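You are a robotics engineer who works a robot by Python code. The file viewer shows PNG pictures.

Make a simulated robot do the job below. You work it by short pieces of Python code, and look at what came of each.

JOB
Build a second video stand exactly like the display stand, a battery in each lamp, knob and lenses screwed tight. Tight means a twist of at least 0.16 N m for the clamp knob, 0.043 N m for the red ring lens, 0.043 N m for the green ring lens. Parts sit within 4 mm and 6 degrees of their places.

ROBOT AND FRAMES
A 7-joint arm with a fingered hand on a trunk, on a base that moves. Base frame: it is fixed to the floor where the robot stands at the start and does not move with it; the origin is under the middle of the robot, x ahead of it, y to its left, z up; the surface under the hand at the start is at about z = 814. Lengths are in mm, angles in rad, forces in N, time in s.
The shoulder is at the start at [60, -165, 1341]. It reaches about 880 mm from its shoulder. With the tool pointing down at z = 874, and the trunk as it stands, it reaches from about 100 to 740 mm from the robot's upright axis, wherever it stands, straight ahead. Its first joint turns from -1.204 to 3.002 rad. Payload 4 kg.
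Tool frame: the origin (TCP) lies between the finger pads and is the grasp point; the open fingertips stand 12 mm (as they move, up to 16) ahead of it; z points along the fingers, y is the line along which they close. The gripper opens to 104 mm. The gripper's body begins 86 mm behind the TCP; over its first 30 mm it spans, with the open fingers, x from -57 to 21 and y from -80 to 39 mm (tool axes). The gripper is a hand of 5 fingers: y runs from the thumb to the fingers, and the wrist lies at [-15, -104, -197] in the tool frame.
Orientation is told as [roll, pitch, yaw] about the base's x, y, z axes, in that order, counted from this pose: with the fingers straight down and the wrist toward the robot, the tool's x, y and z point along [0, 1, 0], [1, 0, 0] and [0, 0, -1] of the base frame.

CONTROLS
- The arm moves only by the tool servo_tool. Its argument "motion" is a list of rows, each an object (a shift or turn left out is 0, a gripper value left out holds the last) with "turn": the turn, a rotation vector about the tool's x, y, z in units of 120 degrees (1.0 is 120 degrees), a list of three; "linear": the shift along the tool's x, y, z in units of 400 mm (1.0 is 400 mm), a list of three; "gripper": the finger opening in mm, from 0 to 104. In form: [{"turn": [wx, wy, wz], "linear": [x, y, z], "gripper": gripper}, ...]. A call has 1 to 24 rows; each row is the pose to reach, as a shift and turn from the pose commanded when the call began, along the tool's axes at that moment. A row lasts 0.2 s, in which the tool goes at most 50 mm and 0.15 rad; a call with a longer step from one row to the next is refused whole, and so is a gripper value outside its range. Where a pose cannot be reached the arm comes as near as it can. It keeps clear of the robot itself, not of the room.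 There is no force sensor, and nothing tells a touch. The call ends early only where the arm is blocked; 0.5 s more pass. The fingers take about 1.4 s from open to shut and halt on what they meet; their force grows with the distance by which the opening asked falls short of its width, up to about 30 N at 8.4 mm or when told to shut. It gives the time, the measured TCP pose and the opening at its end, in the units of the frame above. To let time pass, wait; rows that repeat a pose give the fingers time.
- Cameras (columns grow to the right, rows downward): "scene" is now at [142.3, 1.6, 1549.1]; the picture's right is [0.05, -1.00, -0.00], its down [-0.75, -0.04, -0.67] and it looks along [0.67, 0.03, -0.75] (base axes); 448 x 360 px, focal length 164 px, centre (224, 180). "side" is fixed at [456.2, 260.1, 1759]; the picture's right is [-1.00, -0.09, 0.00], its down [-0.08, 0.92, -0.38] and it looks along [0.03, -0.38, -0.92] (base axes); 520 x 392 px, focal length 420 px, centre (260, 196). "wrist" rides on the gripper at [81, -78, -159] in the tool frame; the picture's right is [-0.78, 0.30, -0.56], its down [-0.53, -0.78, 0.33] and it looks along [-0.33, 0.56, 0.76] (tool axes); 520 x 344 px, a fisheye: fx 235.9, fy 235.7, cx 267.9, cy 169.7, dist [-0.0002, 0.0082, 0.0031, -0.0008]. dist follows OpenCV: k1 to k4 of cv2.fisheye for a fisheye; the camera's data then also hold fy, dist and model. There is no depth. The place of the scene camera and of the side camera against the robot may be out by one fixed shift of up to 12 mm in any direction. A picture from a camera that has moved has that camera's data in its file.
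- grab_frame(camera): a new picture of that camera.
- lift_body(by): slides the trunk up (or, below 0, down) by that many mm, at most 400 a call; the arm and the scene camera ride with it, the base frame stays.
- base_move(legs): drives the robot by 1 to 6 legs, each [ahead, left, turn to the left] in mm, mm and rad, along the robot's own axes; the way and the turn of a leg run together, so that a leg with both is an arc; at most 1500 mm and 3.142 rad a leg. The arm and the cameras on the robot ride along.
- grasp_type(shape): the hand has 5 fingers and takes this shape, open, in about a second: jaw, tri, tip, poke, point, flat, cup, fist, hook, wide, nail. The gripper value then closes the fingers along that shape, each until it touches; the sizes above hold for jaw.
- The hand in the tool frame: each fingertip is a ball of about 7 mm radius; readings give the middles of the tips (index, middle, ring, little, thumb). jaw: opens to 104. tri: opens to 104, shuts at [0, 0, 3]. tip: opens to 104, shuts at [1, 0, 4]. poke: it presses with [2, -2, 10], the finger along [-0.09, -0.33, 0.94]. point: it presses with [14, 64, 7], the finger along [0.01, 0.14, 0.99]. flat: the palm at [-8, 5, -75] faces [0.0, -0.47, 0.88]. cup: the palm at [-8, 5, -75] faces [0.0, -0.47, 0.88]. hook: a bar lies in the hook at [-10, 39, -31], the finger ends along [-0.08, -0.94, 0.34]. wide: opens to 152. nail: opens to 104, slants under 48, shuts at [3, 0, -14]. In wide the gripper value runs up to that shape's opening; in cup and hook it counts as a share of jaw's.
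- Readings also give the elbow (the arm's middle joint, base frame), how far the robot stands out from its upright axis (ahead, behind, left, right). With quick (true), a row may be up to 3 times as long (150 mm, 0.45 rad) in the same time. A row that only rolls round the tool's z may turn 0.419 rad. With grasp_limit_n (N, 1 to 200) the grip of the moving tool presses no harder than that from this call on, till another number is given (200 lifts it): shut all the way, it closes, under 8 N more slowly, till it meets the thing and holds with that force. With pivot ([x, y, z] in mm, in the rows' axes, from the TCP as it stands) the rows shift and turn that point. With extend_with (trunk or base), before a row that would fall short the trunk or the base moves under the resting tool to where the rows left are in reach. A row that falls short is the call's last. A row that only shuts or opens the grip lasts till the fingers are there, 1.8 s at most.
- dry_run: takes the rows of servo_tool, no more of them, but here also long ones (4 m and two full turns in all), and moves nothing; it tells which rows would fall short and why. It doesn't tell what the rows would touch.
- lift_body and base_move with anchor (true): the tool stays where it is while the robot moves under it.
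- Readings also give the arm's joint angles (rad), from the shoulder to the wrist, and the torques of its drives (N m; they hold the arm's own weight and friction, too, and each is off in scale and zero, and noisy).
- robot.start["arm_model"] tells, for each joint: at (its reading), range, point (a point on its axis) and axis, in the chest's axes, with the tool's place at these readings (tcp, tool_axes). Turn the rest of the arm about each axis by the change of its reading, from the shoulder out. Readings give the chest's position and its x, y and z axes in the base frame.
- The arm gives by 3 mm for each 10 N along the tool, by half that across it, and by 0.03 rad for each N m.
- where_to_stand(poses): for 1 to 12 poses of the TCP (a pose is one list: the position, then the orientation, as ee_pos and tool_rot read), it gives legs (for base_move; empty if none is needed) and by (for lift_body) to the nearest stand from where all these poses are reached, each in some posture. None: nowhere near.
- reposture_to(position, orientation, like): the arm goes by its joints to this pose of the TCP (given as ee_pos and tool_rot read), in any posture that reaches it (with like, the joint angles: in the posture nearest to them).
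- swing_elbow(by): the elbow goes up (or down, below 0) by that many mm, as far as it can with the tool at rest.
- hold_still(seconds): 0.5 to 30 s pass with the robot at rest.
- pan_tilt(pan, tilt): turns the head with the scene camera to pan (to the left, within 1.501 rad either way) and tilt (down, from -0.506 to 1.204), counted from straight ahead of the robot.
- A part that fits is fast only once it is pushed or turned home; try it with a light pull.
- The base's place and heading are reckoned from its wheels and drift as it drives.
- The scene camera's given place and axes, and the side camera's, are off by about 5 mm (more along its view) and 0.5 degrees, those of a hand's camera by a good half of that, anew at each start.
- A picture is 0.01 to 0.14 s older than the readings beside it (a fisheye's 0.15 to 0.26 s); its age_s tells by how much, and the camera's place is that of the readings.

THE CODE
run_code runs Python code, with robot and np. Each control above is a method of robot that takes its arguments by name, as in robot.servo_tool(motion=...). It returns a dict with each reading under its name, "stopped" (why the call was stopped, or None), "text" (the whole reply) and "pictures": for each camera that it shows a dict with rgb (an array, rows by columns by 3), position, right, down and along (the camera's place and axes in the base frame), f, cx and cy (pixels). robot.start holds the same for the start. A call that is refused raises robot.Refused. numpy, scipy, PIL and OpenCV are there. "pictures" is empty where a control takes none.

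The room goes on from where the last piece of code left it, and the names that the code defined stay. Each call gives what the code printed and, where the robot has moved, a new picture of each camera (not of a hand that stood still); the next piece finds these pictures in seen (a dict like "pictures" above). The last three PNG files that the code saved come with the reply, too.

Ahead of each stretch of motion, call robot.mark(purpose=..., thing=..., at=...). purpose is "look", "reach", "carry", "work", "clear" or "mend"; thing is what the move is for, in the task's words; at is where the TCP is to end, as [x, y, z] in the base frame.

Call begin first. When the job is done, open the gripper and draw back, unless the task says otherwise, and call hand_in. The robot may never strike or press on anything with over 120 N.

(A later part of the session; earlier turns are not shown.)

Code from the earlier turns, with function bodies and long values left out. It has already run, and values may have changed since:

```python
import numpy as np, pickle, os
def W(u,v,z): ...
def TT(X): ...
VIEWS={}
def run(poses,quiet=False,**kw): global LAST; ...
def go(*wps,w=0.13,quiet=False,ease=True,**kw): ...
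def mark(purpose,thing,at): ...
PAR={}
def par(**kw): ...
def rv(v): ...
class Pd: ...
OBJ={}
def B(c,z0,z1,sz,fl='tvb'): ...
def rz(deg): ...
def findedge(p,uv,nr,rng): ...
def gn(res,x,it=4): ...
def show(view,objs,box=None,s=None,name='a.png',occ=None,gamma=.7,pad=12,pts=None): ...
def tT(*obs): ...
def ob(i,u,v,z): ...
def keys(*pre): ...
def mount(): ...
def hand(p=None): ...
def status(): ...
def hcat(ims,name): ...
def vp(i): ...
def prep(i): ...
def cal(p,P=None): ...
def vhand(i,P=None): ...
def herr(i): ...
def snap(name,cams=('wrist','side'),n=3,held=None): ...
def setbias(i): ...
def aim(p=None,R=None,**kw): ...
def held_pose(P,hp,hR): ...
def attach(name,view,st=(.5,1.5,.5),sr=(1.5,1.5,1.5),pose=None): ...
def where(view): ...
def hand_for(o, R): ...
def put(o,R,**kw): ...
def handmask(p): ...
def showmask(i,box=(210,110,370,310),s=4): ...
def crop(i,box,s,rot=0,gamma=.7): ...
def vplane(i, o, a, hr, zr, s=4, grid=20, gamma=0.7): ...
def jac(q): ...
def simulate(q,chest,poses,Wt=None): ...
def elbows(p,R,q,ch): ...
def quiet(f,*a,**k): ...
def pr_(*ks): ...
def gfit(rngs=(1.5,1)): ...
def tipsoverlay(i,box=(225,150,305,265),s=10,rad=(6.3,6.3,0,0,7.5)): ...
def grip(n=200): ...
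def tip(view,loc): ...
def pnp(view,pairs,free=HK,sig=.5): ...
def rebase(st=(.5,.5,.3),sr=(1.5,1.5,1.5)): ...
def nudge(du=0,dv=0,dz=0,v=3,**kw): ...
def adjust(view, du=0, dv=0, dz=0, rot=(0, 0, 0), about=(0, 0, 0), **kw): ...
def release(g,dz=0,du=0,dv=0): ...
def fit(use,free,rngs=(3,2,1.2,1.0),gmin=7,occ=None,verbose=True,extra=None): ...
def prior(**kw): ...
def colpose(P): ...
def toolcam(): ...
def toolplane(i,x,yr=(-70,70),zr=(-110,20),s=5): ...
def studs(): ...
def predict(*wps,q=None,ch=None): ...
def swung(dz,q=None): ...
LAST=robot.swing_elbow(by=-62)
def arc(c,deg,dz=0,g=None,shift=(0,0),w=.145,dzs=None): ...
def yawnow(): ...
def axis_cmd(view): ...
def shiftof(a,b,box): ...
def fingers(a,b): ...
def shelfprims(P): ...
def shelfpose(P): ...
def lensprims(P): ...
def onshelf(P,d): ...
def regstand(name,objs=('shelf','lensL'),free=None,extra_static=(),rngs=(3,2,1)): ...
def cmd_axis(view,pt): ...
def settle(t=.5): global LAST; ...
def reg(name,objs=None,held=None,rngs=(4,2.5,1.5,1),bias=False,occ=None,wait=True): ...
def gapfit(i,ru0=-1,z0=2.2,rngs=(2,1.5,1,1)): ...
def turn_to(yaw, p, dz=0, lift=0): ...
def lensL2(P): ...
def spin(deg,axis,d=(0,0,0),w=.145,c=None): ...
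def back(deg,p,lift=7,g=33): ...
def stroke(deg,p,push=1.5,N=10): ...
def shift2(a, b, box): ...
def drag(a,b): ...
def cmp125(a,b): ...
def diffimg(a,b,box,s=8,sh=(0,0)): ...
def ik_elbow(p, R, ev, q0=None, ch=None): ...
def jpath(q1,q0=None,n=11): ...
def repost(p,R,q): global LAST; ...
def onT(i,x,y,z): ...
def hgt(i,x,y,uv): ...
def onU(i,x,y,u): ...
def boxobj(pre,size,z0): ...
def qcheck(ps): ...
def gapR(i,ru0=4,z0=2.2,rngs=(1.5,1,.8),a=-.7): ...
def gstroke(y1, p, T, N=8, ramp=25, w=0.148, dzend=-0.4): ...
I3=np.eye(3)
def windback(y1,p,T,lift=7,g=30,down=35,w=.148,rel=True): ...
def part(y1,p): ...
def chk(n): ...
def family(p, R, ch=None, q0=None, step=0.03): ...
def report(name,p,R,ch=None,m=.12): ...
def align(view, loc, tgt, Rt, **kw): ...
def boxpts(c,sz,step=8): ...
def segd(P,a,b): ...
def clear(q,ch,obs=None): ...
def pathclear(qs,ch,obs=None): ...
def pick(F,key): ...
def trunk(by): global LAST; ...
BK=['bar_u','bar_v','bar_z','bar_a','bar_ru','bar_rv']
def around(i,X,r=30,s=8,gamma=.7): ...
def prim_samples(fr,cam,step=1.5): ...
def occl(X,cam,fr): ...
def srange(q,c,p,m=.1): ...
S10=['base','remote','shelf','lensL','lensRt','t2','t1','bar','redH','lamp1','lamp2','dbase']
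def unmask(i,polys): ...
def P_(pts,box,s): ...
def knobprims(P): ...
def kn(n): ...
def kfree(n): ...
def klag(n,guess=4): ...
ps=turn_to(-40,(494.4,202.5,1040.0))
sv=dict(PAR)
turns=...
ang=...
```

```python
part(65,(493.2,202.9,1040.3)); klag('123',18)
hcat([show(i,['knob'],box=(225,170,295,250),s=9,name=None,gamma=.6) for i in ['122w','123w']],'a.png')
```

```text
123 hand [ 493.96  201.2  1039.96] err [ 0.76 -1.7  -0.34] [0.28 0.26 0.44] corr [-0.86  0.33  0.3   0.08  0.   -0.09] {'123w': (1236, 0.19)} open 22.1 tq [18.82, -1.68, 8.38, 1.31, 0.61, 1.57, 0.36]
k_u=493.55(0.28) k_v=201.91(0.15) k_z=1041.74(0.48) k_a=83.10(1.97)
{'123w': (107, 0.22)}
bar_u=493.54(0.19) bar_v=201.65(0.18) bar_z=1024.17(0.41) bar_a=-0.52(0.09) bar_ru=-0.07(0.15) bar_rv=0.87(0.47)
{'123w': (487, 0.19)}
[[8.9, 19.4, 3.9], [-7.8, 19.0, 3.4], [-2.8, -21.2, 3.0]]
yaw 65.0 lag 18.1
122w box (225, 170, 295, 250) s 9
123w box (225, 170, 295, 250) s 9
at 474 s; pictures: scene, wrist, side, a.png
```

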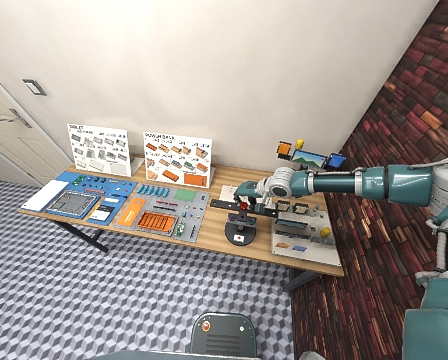

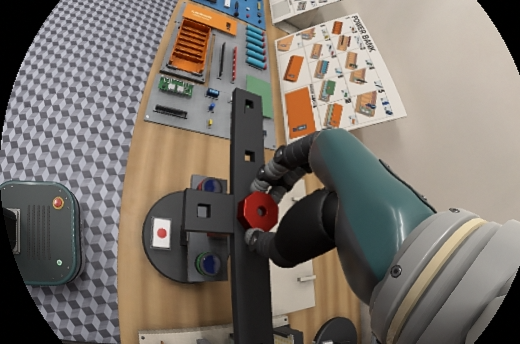

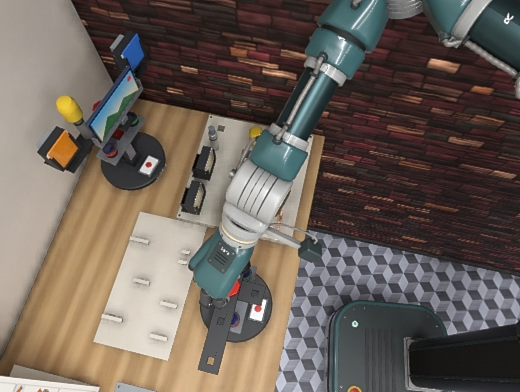

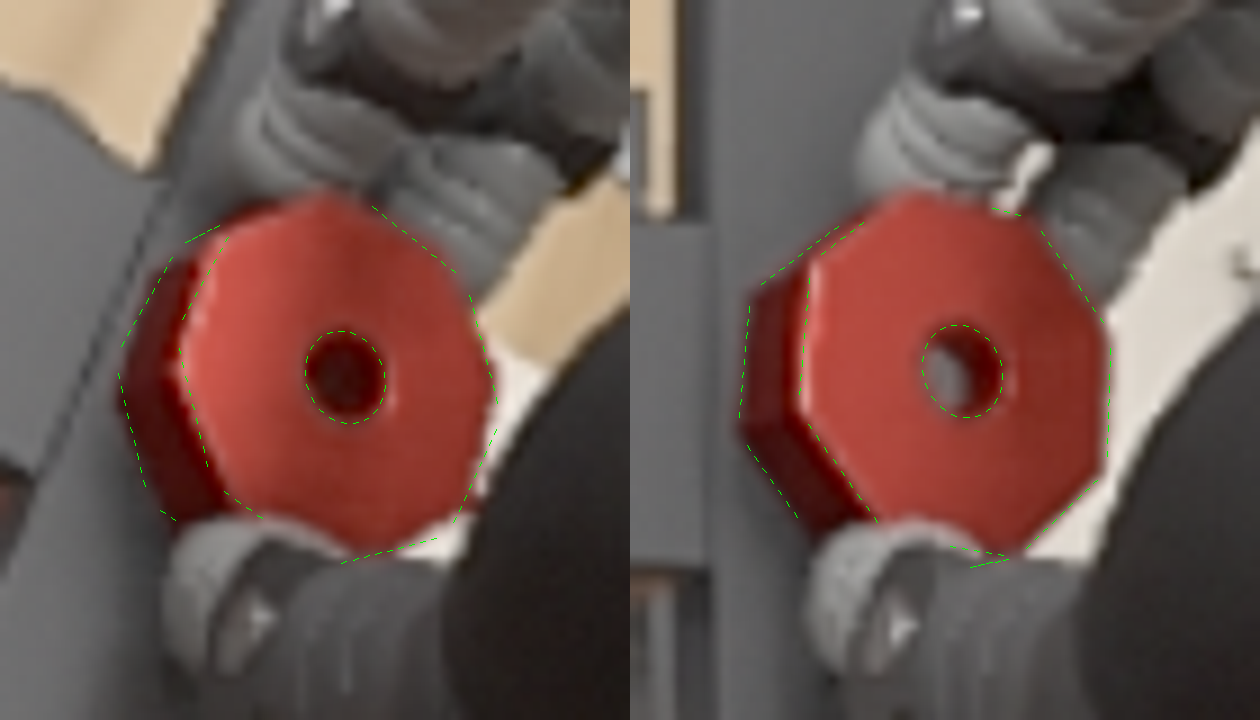

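```python
run(spin(-12,np.array([0,0,1.]),w=.06),quiet=True); klag('124',26); tq1=np.array(LAST['joint torques']); q124=LAST['joint angles']
print(shift2('122w','124w',(246,228,262,244)),shift2('122w','124w',(254,178,268,190)),shift2('122w','124w',(273,186,286,196)))
hcat([show(i,['knob'],box=(225,170,295,250),s=9,name=None,gamma=.6) for i in ['123w','124w']],'a.png')
```

```text
124 hand [ 494.78  200.57 1039.94] err [ 1.58 -2.33 -0.36] [ 0.26 -0.18  0.52] corr [ 0.42  0.47 -0.07  0.06 -0.07 -0.09] {'124w': (1338, 0.17)} open 22.3 tq [16.81, -1.12, 7.83, 2.82, 0.43, 1.44, 0.53]
k_u=493.58(0.30) k_v=201.87(0.13) k_z=1041.52(0.50) k_a=71.50(2.13)
{'124w': (102, 0.26)}
bar_u=493.52(0.12) bar_v=201.78(0.09) bar_z=1024.10(0.18) bar_a=-0.53(0.07) bar_ru=-0.11(0.10) bar_rv=0.43(0.40)
{'124w': (510, 0.17)}
[[8.2, 19.2, 3.9], [-8.7, 18.2, 3.0], [-1.6, -22.3, 3.4]]
yaw 53.0 lag 18.5
(array([0.36, 0.04]), 0.95) (array([0.79, 0.74]), 0.92) (array([-0.7 ,  1.41]), 0.86)
123w box (225, 170, 295, 250) s 9
124w box (225, 170, 295, 250) s 9
at 476 s; pictures: scene, wrist, side, a.png
```

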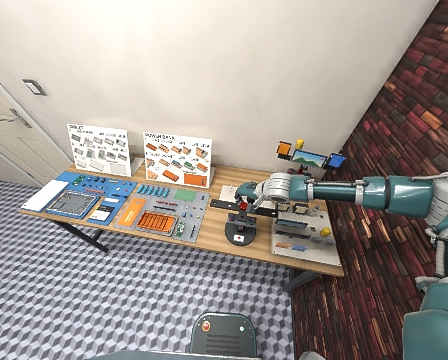

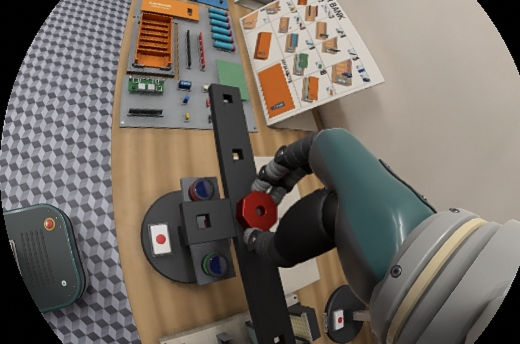

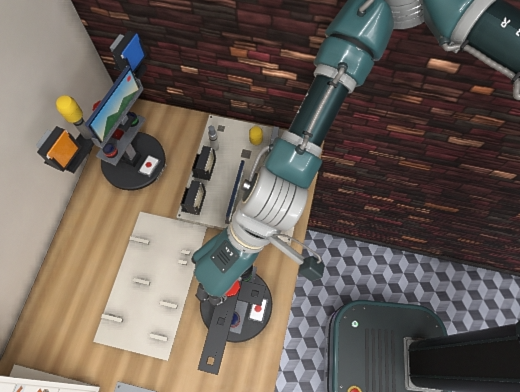

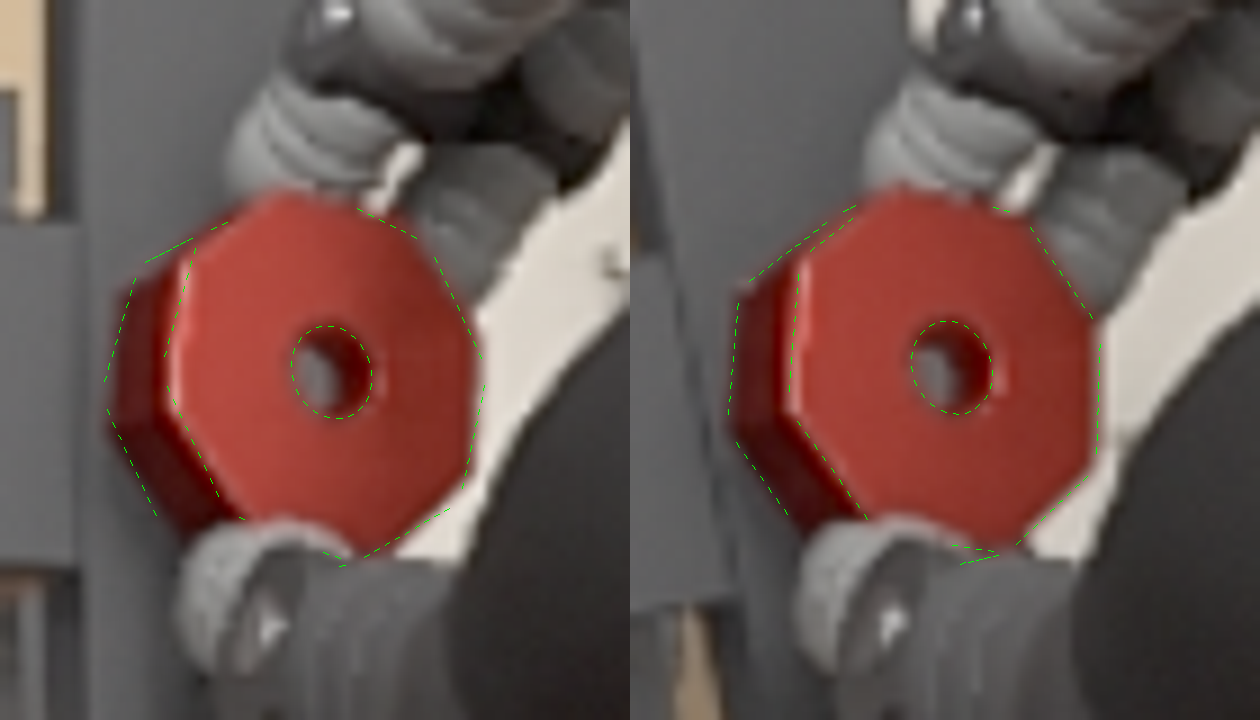

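```python
run(spin(-15,np.array([0,0,1.]),d=(0,.3,0),w=.06),quiet=True); klag('125',24); tq1=np.array(LAST['joint torques']); q125=LAST['joint angles']
print(shift2('124w','125w',(246,228,262,244)),shift2('124w','125w',(254,178,268,190)),shift2('124w','125w',(273,186,286,196)))
hcat([crop('124w',(225,170,295,250),9,gamma=.6),show('125w',['knob'],box=(225,170,295,250),s=9,name=None,gamma=.6)],'a.png')
```

```text
125 hand [ 493.49  201.43 1039.26] err [ 0.29 -1.77 -1.04] [ 0.09 -0.17  0.94] corr [ 0.94  1.32  1.84  0.02  0.03 -0.02] {'125w': (814, 0.32)} open 21.6 tq [18.42, -0.52, 8.99, 0.53, -0.8, 1.01, 0.53]
k_u=493.77(0.32) k_v=201.61(0.18) k_z=1041.25(0.56) k_a=55.79(2.91)
{'125w': (48, 0.36)}
bar_u=493.23(0.15) bar_v=202.25(0.15) bar_z=1024.73(0.22) bar_a=-0.76(0.10) bar_ru=-0.05(0.13) bar_rv=-0.17(0.67)
{'125w': (220, 0.33)}
[[8.5, 19.0, 4.1], [-10.1, 17.2, 3.0], [-1.7, -22.9, 3.0]]
yaw 38.0 lag 17.8
(array([0.52, 0.97]), 0.95) (array([0.01, 0.08]), 0.94) (array([1.43, 2.08]), 0.91)
125w box (225, 170, 295, 250) s 9
at 478 s; pictures: scene, wrist, side, a.png
```

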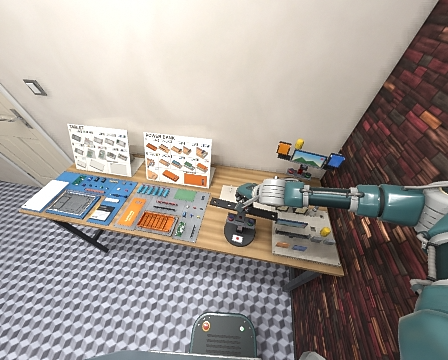

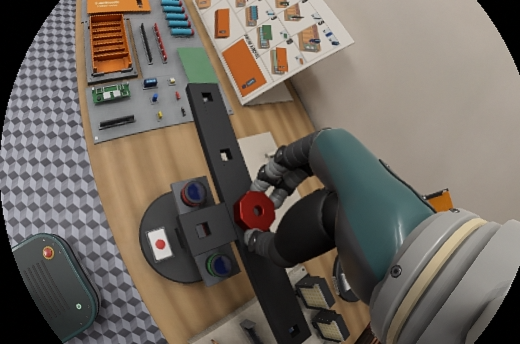

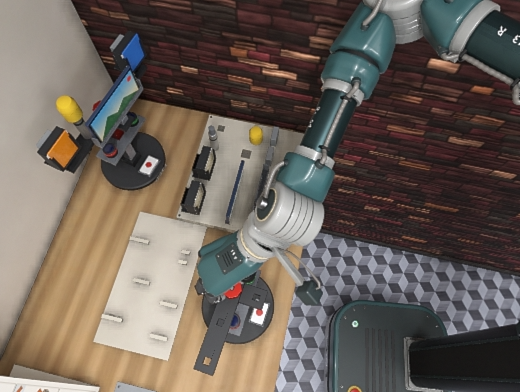

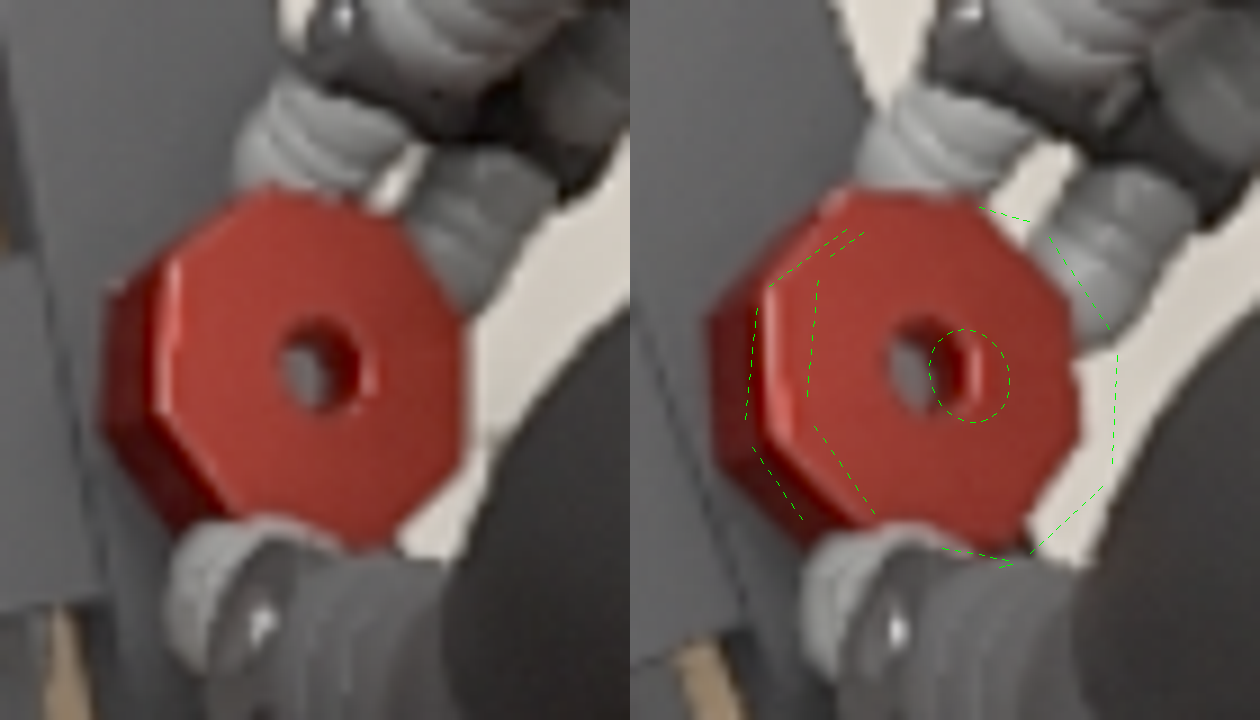

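```python
mark('clear','clamp knob',W(493,202,1075))
release(46); settle(); tq2=np.array(LAST['joint torques'])
J=jac(np.array(q125))[0]; Js=J.copy(); Js[:3]/=1000; wt=np.array([.3,.3,.4,.4,1,1,2])
w=np.linalg.lstsq(Js.T*wt[:,None],(tq1-tq2)*wt,rcond=None)[0]; print(tq1-tq2,TT(w[:3]),TT(w[3:]))
go(dict(p=W(493,200,1078),v=15),quiet=True)
ST=['t2','t1','lamp1','lamp2','dbase','phone','filO']
reg('126',ST,occ=['base','shelf','bar','knob'])
crop('126w',(100,60,330,344),4).save('a.png'); crop('126s',(170,190,300,385),6).save('b.png')
```

```text
[ 2.51 -1.34  2.66 -0.89 -0.49  0.56  0.48] [4.47 5.41 1.37] [-0.23  0.05 -0.53]
126 hand [ 495.29  198.5  1078.07] err [ 2.29 -1.5   0.07] [-0.12 -0.14  0.13] corr [ 0.2   0.28  0.31 -0.07  0.06 -0.03] {'126w': (342, 0.17)} open 46.6 tq [15.41, 0.32, 6.43, 1.03, -0.36, 0.47, 0.07]
at 482 s; pictures: scene, wrist, side, a.png, b.png
```

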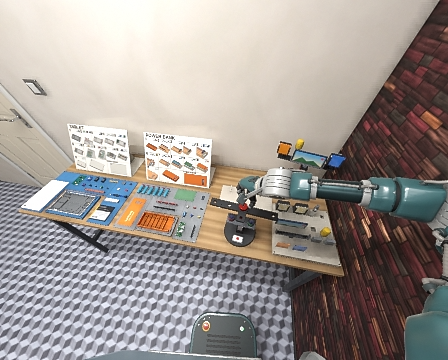

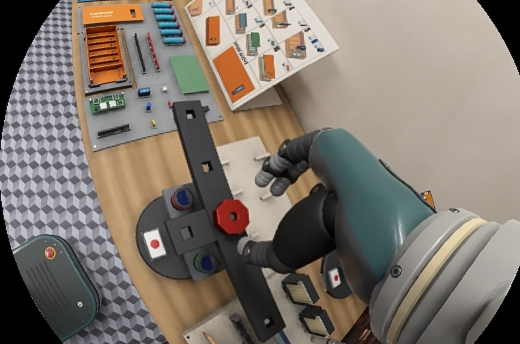

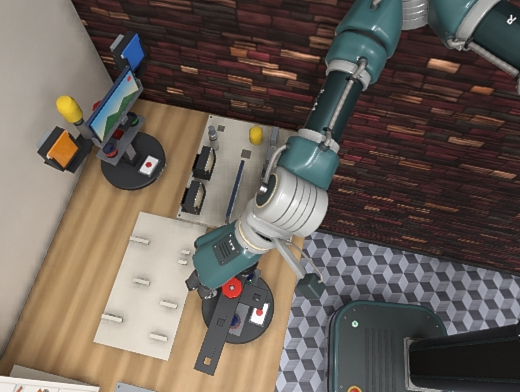

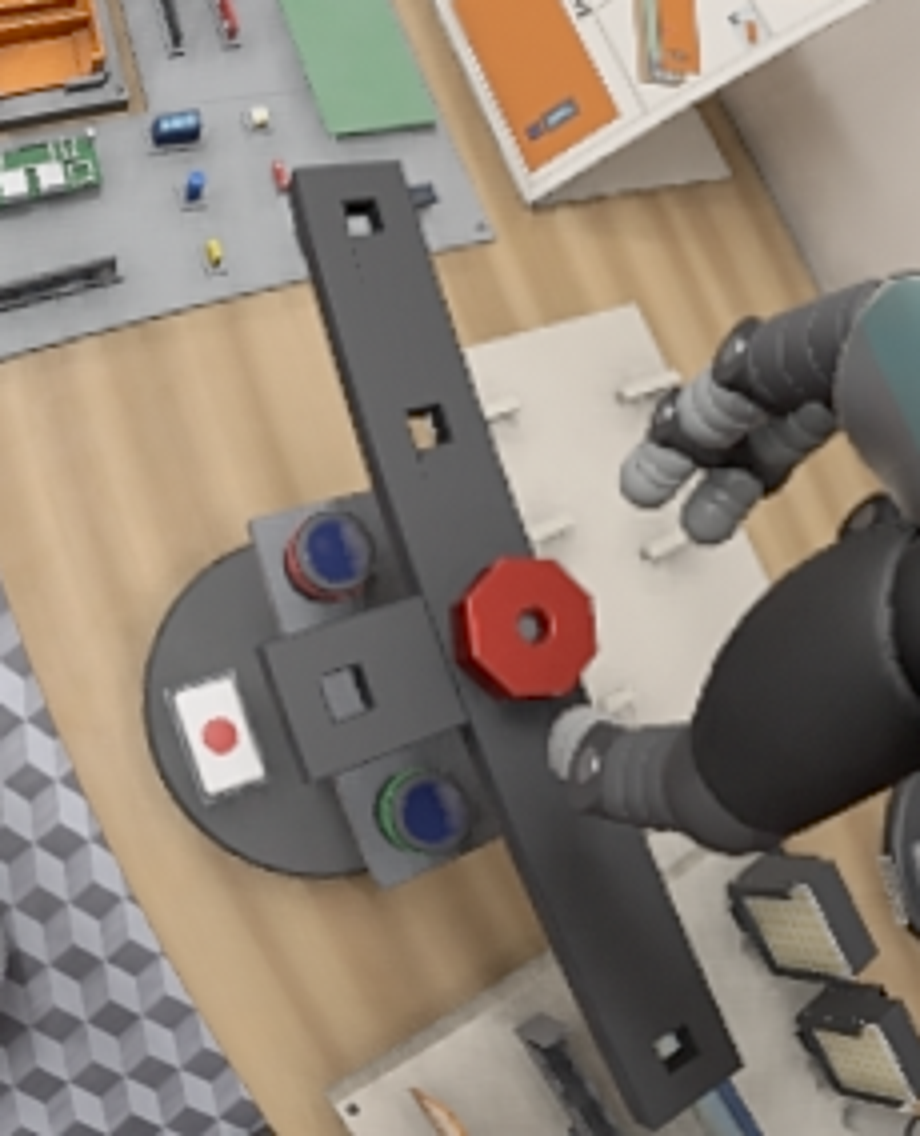

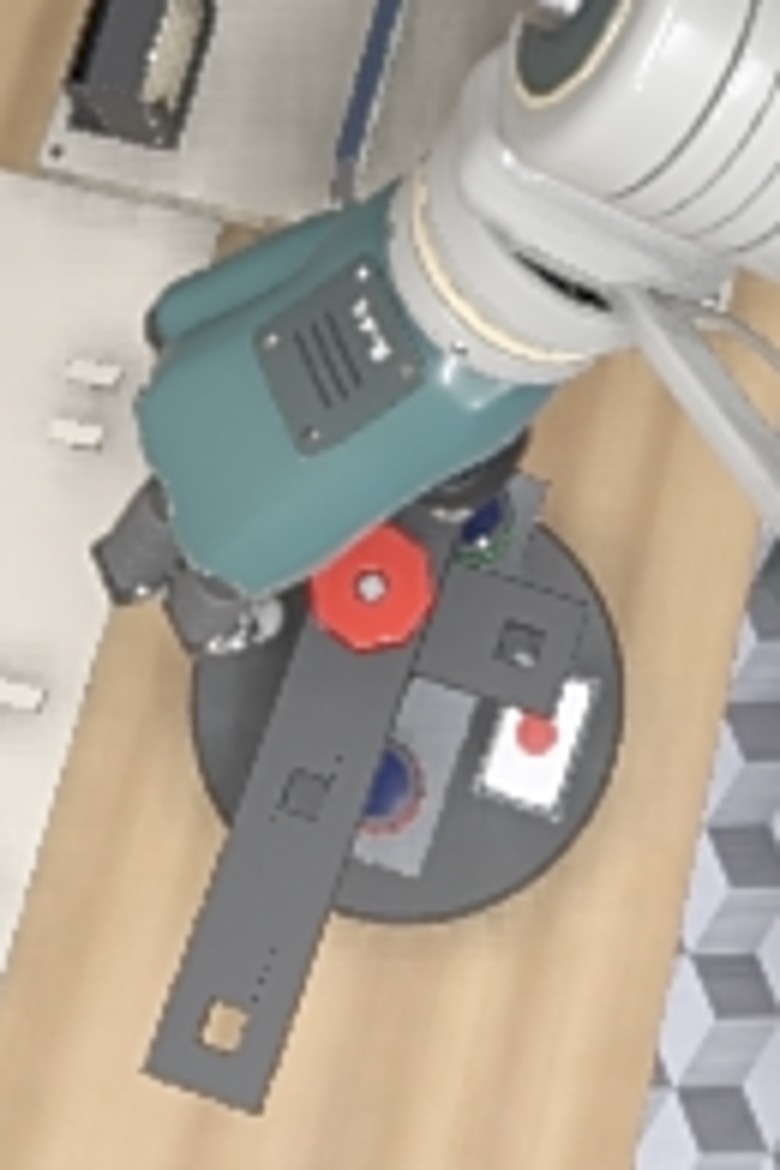

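```python
hL=onT('126w',100+362/4,60+218/4,1024.3); hR_=onT('126w',100+675/4,60+1045/4,1024.3); c=(hL+hR_)/2; a=np.degrees(np.arctan2(-(hL-hR_)[0],(hL-hR_)[1])); print(hL,hR_,c,a)
def movestand(c,a):
    c0=np.array([PAR['bar_u'],PAR['bar_v'],0]); da=a-PAR['bar_a']
    for pre in ['b','rm','c','sh','r','bar','k']:
        p=np.array([c[0],c[1],0])+rz(da)@(np.array([PAR[pre+'_u'],PAR[pre+'_v'],0])-c0)
        par(**{pre+'_u':(p[0],1.5),pre+'_v':(p[1],1.5),pre+'_a':(PAR[pre+'_a']+da,2)})
PAR.update(bar_u=493.55,bar_v=201.7,bar_a=-.5,bar_z=1024.2,bar_ru=0,bar_rv=0.2,k_a=64,k_z=1041.8,k_u=493.6,k_v=201.7)
movestand(c,a); prior(k_a=(PAR['k_a'],15))
STD=['base','remote','shelf','lensL','lensRt','bar','redH','knob']
fit({'126w':STD+ST,'126s':['base','remote','bar','knob']},['b_u','b_v','b_a','rm_u','rm_v','rm_a','sh_u','sh_v','sh_a','sh_z','sh_ru','k_u','k_v','k_a','k_z']+BK+vp('126w'),rngs=(4,3,2,1))
show('126w',STD,box=(120,90,300,344),name='a.png')
```

```text
[ 499.4  324.7 1024.3] [ 478.2   84.4 1024.3] [ 488.8   204.55 1024.3 ] -5.041755208456414
b_u=489.33(0.15) b_v=203.86(0.19) b_a=-5.11(0.28) rm_u=439.84(0.24) rm_v=208.62(0.25) rm_a=-5.44(2.00) sh_u=489.43(0.19) sh_v=203.65(0.16) sh_a=-5.19(0.18) sh_z=933.01(0.39) sh_ru=0.22(0.46) k_u=489.30(0.25) k_v=203.93(0.15) k_a=67.95(1.49) k_z=1041.64(0.62) bar_u=489.33(0.13) bar_v=203.66(0.12) bar_z=1024.02(0.31) bar_a=-5.02(0.06) bar_ru=0.20(0.11) bar_rv=1.02(0.48) 126wtx=0.42(0.27) 126wty=0.55(0.24) 126wtz=0.07(0.23) 126wrx=-0.05(0.03) 126wry=0.04(0.04) 126wrz=-0.03(0.03)
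{'126w': (1380, 0.14), '126s': (472, 0.21)}
126w box (120, 90, 300, 344) s 5
at 482 s; pictures: a.png
```

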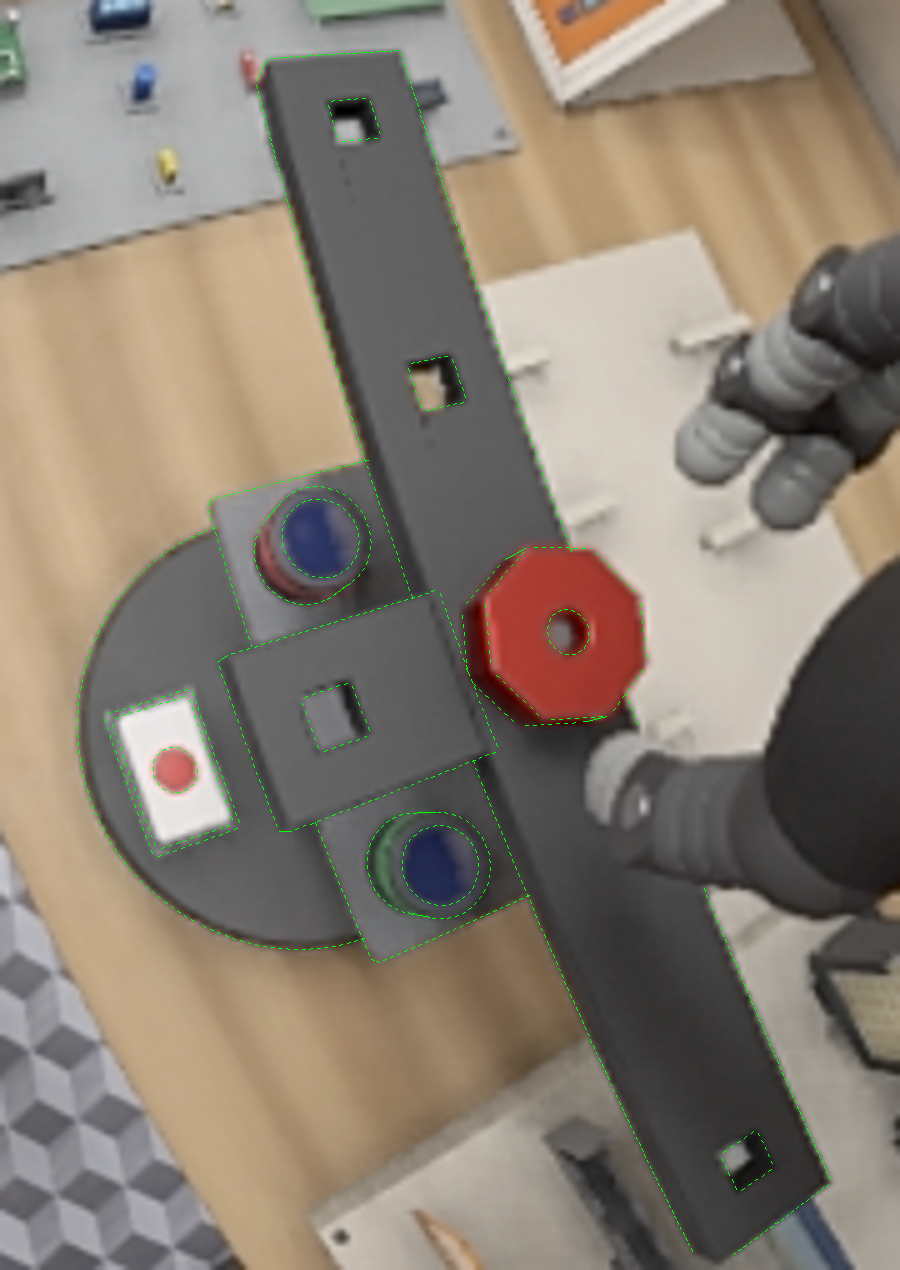

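```python
par(c_u=(489.4,.5),c_v=(203.75,.5),r_u=(489.35,.5),r_v=(203.75,.5)); PAR['r_a']=-5; PAR['c_a']=-5.1
crop('102w',(110,130,270,344),6,gamma=.5).save('a.png')
crop('101w',(110,150,250,344),6,gamma=.5).save('b.png')
hcat([crop('86w',(120,0,305,145),5,gamma=.55),crop('103w',(30,70,100,200),6,gamma=.55)],'c.png')
```

```text
at 482 s; pictures: a.png, b.png, c.png
```

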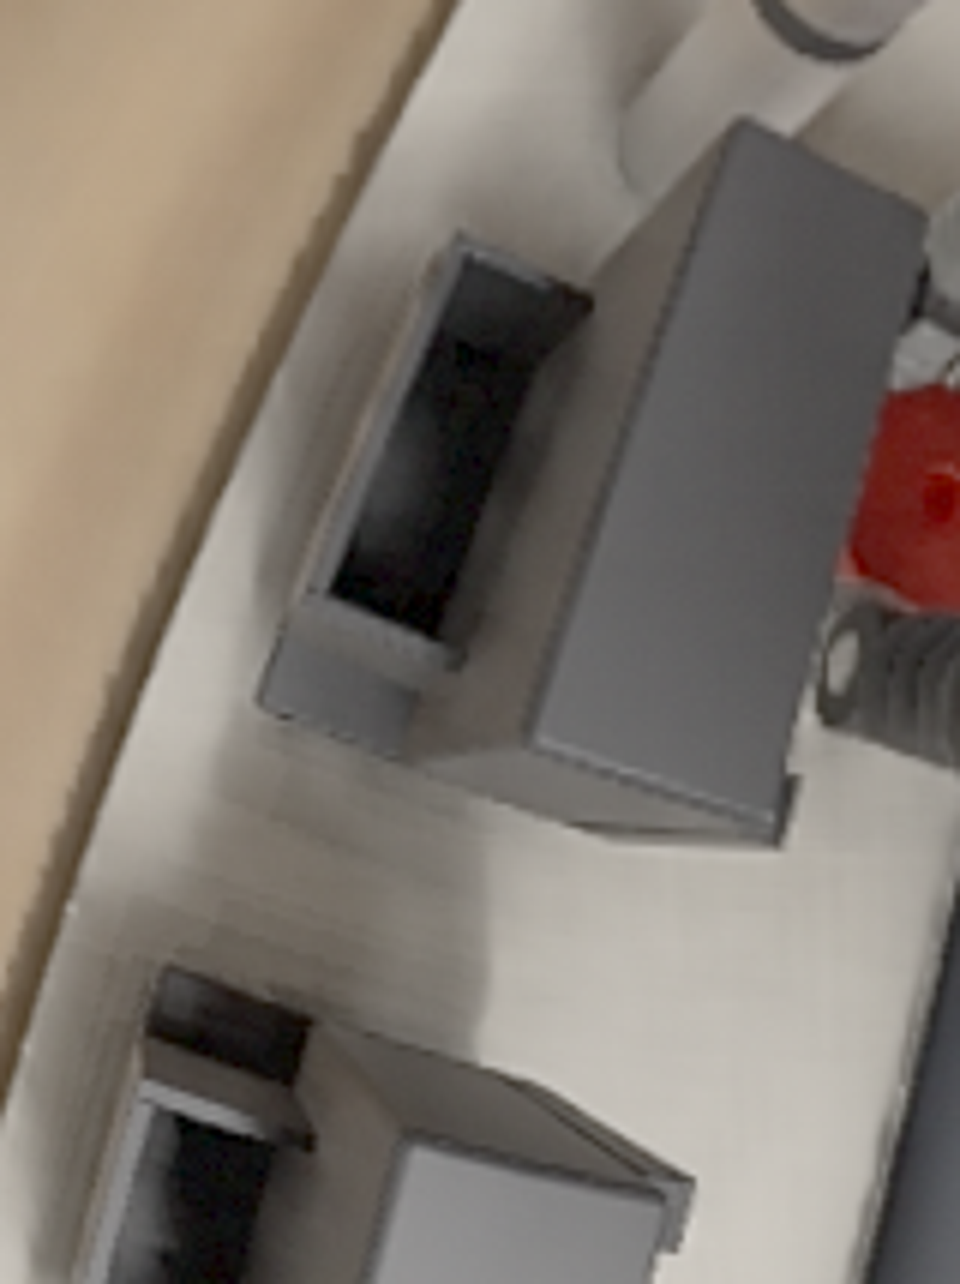

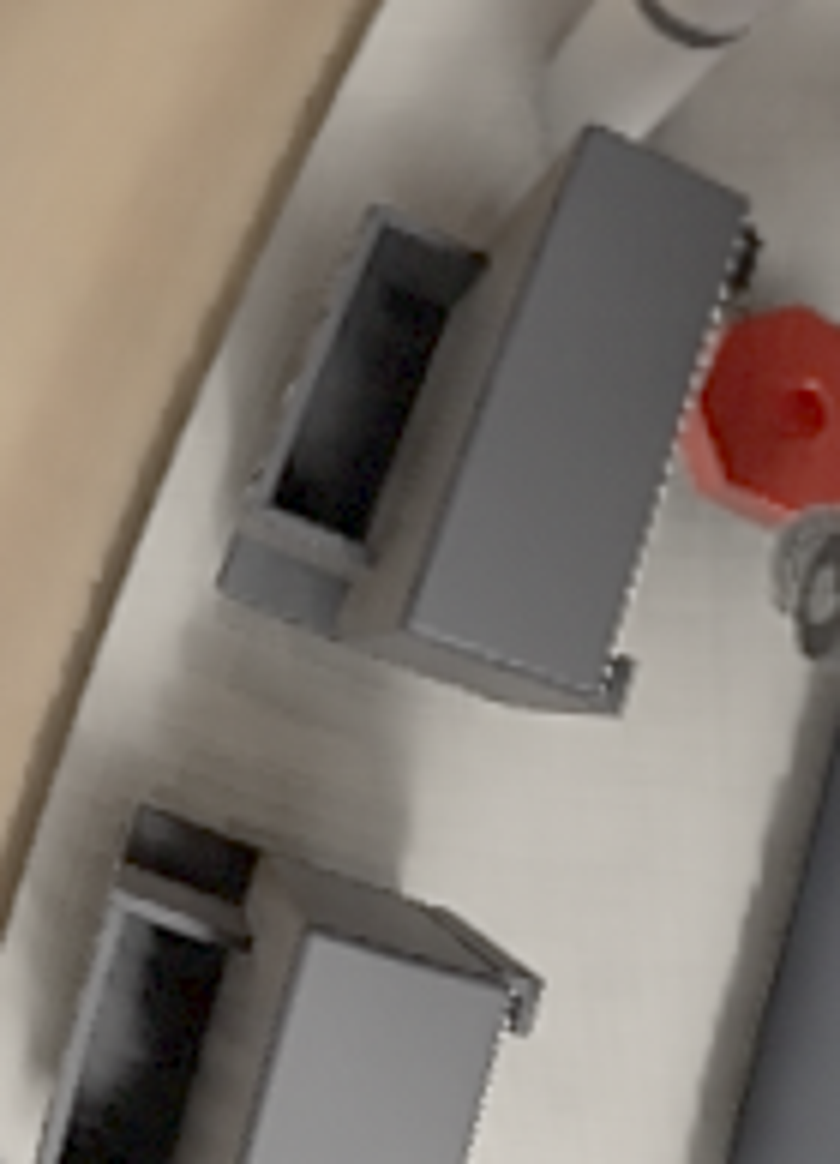

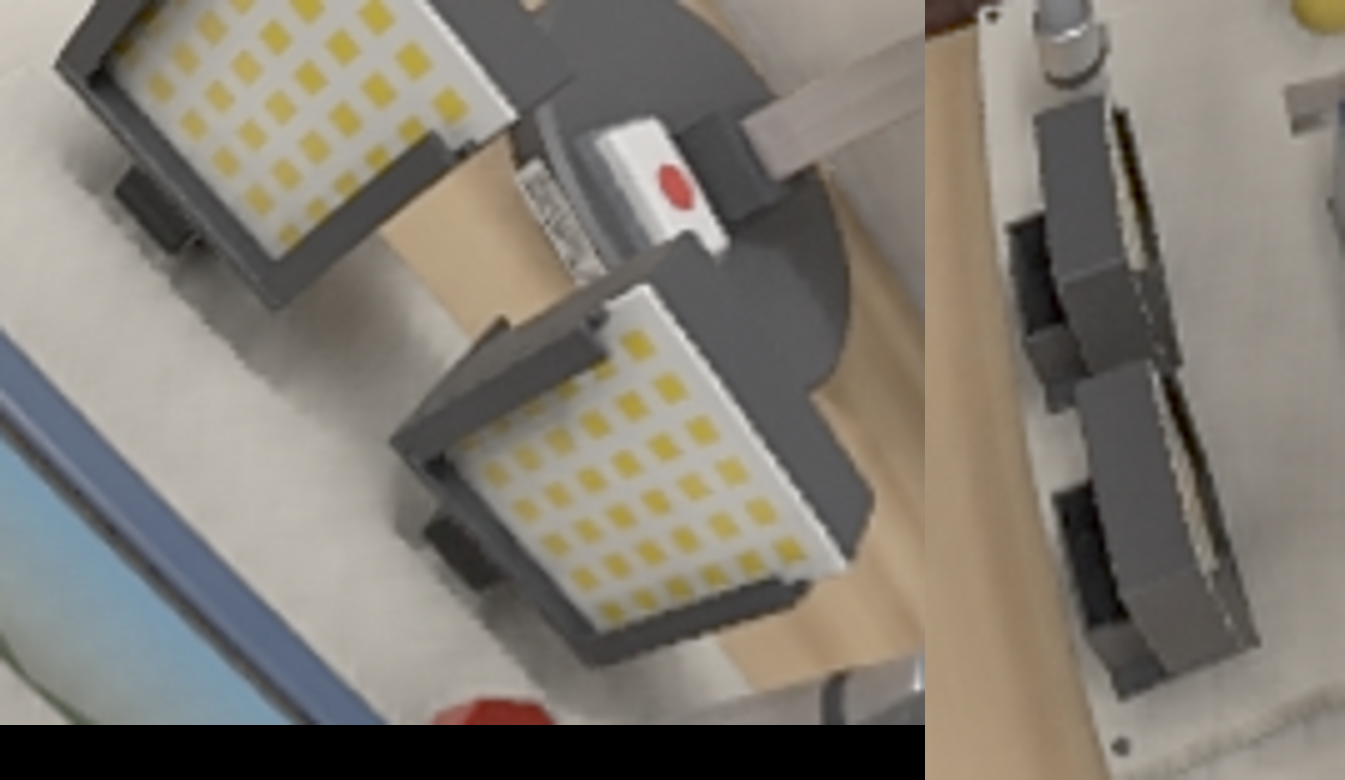

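```python
A=lambda x,y:(110+x/6,130+y/6); Bq=lambda x,y:(110+x/6,150+y/6); Cq=lambda x,y:(120+x/5,y/5)
for n,a,b in [('top BR',A(745,120),Bq(592,126)),('top BL',A(530,745),Bq(410,628)),('pocket BR',A(460,235),Bq(375,205)),('pocket FR',A(593,297),Bq(488,257)),('pocket BL',A(308,592),Bq(253,503)),('pocket FL',A(463,662),Bq(372,560)),('floor BL',A(258,700),Bq(218,585))]:
    print(n,tT(('102w',a),('101w',b)))
print('FR',onU('102w',*A(593,297),650.4),onU('101w',*Bq(488,257),650.4),'FL',onU('102w',*A(463,662),650.4),onU('101w',*Bq(372,560),650.4))
for n,p in [('led top L',Cq(645,285)),('led top R',Cq(845,565)),('led bottom L',Cq(450,465)),('led bot R',Cq(600,630))]: print(n,onU('86w',*p,629.4))
for u in (622,623,624,625):
    print(u,[onU('86w',*p,u) for p in (Cq(585,325),Cq(608,357),Cq(390,440),Cq(597,668),Cq(765,580),Cq(795,605))])
print('rail in 101',tT(('101w',Bq(620,715)),('86w',Cq(585,325))),tT(('101w',Bq(637,660)),('86w',Cq(608,357))))
```

```text
top BR (array([ 650.32, -115.44,  903.37]), [[-0.4, -0.5], [0.3, 0.4]])
top BL (array([649.62, -58.19, 901.86]), [[-0.2, -1.3], [0.2, 1.0]])
pocket BR (array([ 667.51, -108.53,  869.84]), [[-0.5, -0.4], [0.4, 0.4]])
pocket FR (array([ 651.83, -108.19,  871.42]), [[-0.3, -0.4], [0.3, 0.3]])
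pocket BL (array([667.22, -68.53, 864.61]), [[-0.3, -0.4], [0.3, 0.4]])
pocket FL (array([652.81, -65.8 , 880.02]), [[-0.3, -0.9], [0.3, 0.7]])
floor BL (array([667.13, -58.84, 841.04]), [[-0.3, -0.7], [0.3, 0.6]])
FR [ 650.4 -111.4  864.3] [ 650.4 -113.9  856.1] FL [650.4 -67.5 867.6] [650.4 -69.1 855.5]
led top L [629.4 -58.7 900.9]
led top R [ 629.4 -116.1  900.8]
led bottom L [629.4 -69.6 845.2]
led bot R [ 629.4 -113.   846.6]
622 [array([622. , -58. , 893.2]), array([622. , -64.1, 893. ]), array([622. , -57.9, 845.8]), array([ 622. , -116.3,  846.9]), array([ 622. , -109.7,  891.1]), array([ 622. , -116.1,  893. ])]
623 [array([623. , -58.2, 892.5]), array([623. , -64.3, 892.2]), array([623. , -58.2, 844.7]), array([ 623. , -117. ,  845.8]), array([ 623. , -110.3,  890.4]), array([ 623. , -116.7,  892.3])]
624 [array([624. , -58.5, 891.7]), array([624. , -64.6, 891.5]), array([624. , -58.4, 843.7]), array([ 624. , -117.6,  844.7]), array([ 624. , -110.9,  889.6]), array([ 624. , -117.4,  891.5])]
625 [array([625. , -58.7, 891. ]), array([625. , -64.9, 890.7]), array([625. , -58.6, 842.6]), array([ 625. , -118.3,  843.7]), array([ 625. , -111.5,  888.8]), array([ 625. , -118. ,  890.8])]
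rail in 101 (array([623.94, -58.48, 891.8 ]), [[-0.0, 0.0], [0.0, 0.0]]) (array([623.84, -64.76, 891.61]), [[-0.1, 0.2], [0.2, 0.2]])
at 482 s; pictures: none, as the robot has not moved
```

```python
par(lp_H=(58,1),lp_rd=(5.5,1),lp_rz=(9.7,1.5),lp_rw=(6.3,1),lp_rt=(2,.5),lp_pd=(16.8,1.5),lp_pw=(43,2),lp_pz=(35,4),lp_pt=(2,.6),lp_pi=(38.5,1),lp_sw=(18,3),lp_sd=(14,3),lp_so=(.4,2),lp_ft=(2.5,1))
for n in '12': par(**{'lp%s_ru'%n:(0,1.5),'lp%s_rv'%n:(0,1.5)}); prior(**{'lp%s_%s'%(n,k):(PAR['lp%s_%s'%(n,k)],s) for k,s in (('u',2),('v',2),('z',1),('a',2))})
def lampprims(P,stem=20.5):
    f=-P.lp_T/2; b=P.lp_T/2; w=P.lp_W/2
    L=[B((0,0),-P.lp_H,0,(P.lp_T,P.lp_W),'tv')]
    for s in(1,-1): L.append(B((f-P.lp_rd+P.lp_rt/2,s*(w-P.lp_rw/2)),-P.lp_H,-P.lp_rz,(P.lp_rt,P.lp_rw),'tvs'))
    L.append(B(((f-P.lp_rd+b+P.lp_pd)/2,0),-P.lp_H,-P.lp_H+P.lp_ft,(P.lp_T+P.lp_rd+P.lp_pd,P.lp_W),'bs'))
    L.append(B((b+P.lp_pd/2,0),-P.lp_H,-P.lp_pz,(P.lp_pd,P.lp_pw),'tvn'))
    L.append(B((b+(P.lp_pd-P.lp_pt)/2,0),-P.lp_H,-P.lp_pz,(P.lp_pd-P.lp_pt,P.lp_pi),'th'))
    L.append(B((P.lp_so,0),-P.lp_H-stem,-P.lp_H,(P.lp_sd,P.lp_sw),'vbs'))
    return L
def lamppose(P,n): g=lambda k:getattr(P,'lp%s_%s'%(n,k)); return np.array([g('u'),g('v'),g('z')]),rv(np.radians([g('ru'),g('rv'),g('a')]))
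for n in '12': OBJ['lamp'+n]=(lambda n:lambda P:lamppose(P,n)+(lampprims(P),))(n)
LV=['101w','102w','85w','86w','69w','40w','41w','11w','10w','9w','103w','107w','79w']
use={i:['lamp1','lamp2'] for i in LV}
for i in ['101w','102w']: use[i]=['lamp1','lamp2','mic','t1','dbase']
fit(use,keys('lp','lp1','lp2')+vp('101w')+vp('102w'),rngs=(3,2,1.5,1),gmin=4,occ=['phone','mic'])
show('101w',['lamp1','lamp2'],box=(110,150,250,344),s=6,name='a.png',gamma=.5)
show('86w',['lamp1','lamp2'],box=(120,0,305,145),s=7,name='b.png',gamma=.5)
show('102w',['lamp1','lamp2'],box=(110,130,270,344),s=6,name='c.png',gamma=.5)
```

```text
lp1_u=639.90(0.06) lp1_v=2.04(0.05) lp1_z=901.14(0.09) lp1_a=0.16(0.06) lp2_u=640.07(0.05) lp2_v=-87.89(0.04) lp2_z=901.10(0.08) lp2_a=0.15(0.06) lp_W=59.66(0.05) lp_T=20.80(0.07) lp_H=57.97(0.11) lp_rd=6.15(0.08) lp_rz=9.65(0.15) lp_rw=6.69(0.04) lp_rt=1.70(0.10) lp_pd=17.31(0.07) lp_pw=42.75(0.13) lp_pz=31.73(0.14) lp_pt=1.83(0.06) lp_pi=39.02(0.13) lp_sw=17.42(0.17) lp_sd=14.02(2.12) lp_so=-0.52(1.06) lp_ft=2.50(1.00) lp1_ru=0.00(0.07) lp1_rv=-0.06(0.09) lp2_ru=0.00(0.06) lp2_rv=-0.11(0.09) 101wtx=-0.56(0.13) 101wty=-0.35(0.19) 101wtz=0.17(0.13) 101wrx=0.05(0.05) 101wry=-0.17(0.04) 101wrz=0.04(0.03) 102wtx=-0.37(0.11) 102wty=-1.38(0.16) 102wtz=0.60(0.09) 102wrx=0.03(0.05) 102wry=-0.24(0.04) 102wrz=0.01(0.03)
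{'101w': (1683, 0.25), '102w': (1774, 0.24), '85w': (669, 0.15), '86w': (650, 0.26), '69w': (156, 0.16), '40w': (522, 0.16), '41w': (455, 0.22), '11w': (641, 0.13), '10w': (777, 0.13), '9w': (597, 0.13), '103w': (476, 0.19), '107w': (394, 0.16), '79w': (436, 0.22)}
101w box (110, 150, 250, 344) s 6
86w box (120, 0, 305, 145) s 7
102w box (110, 130, 270, 344) s 6
at 482 s; pictures: a.png, b.png, c.png
```

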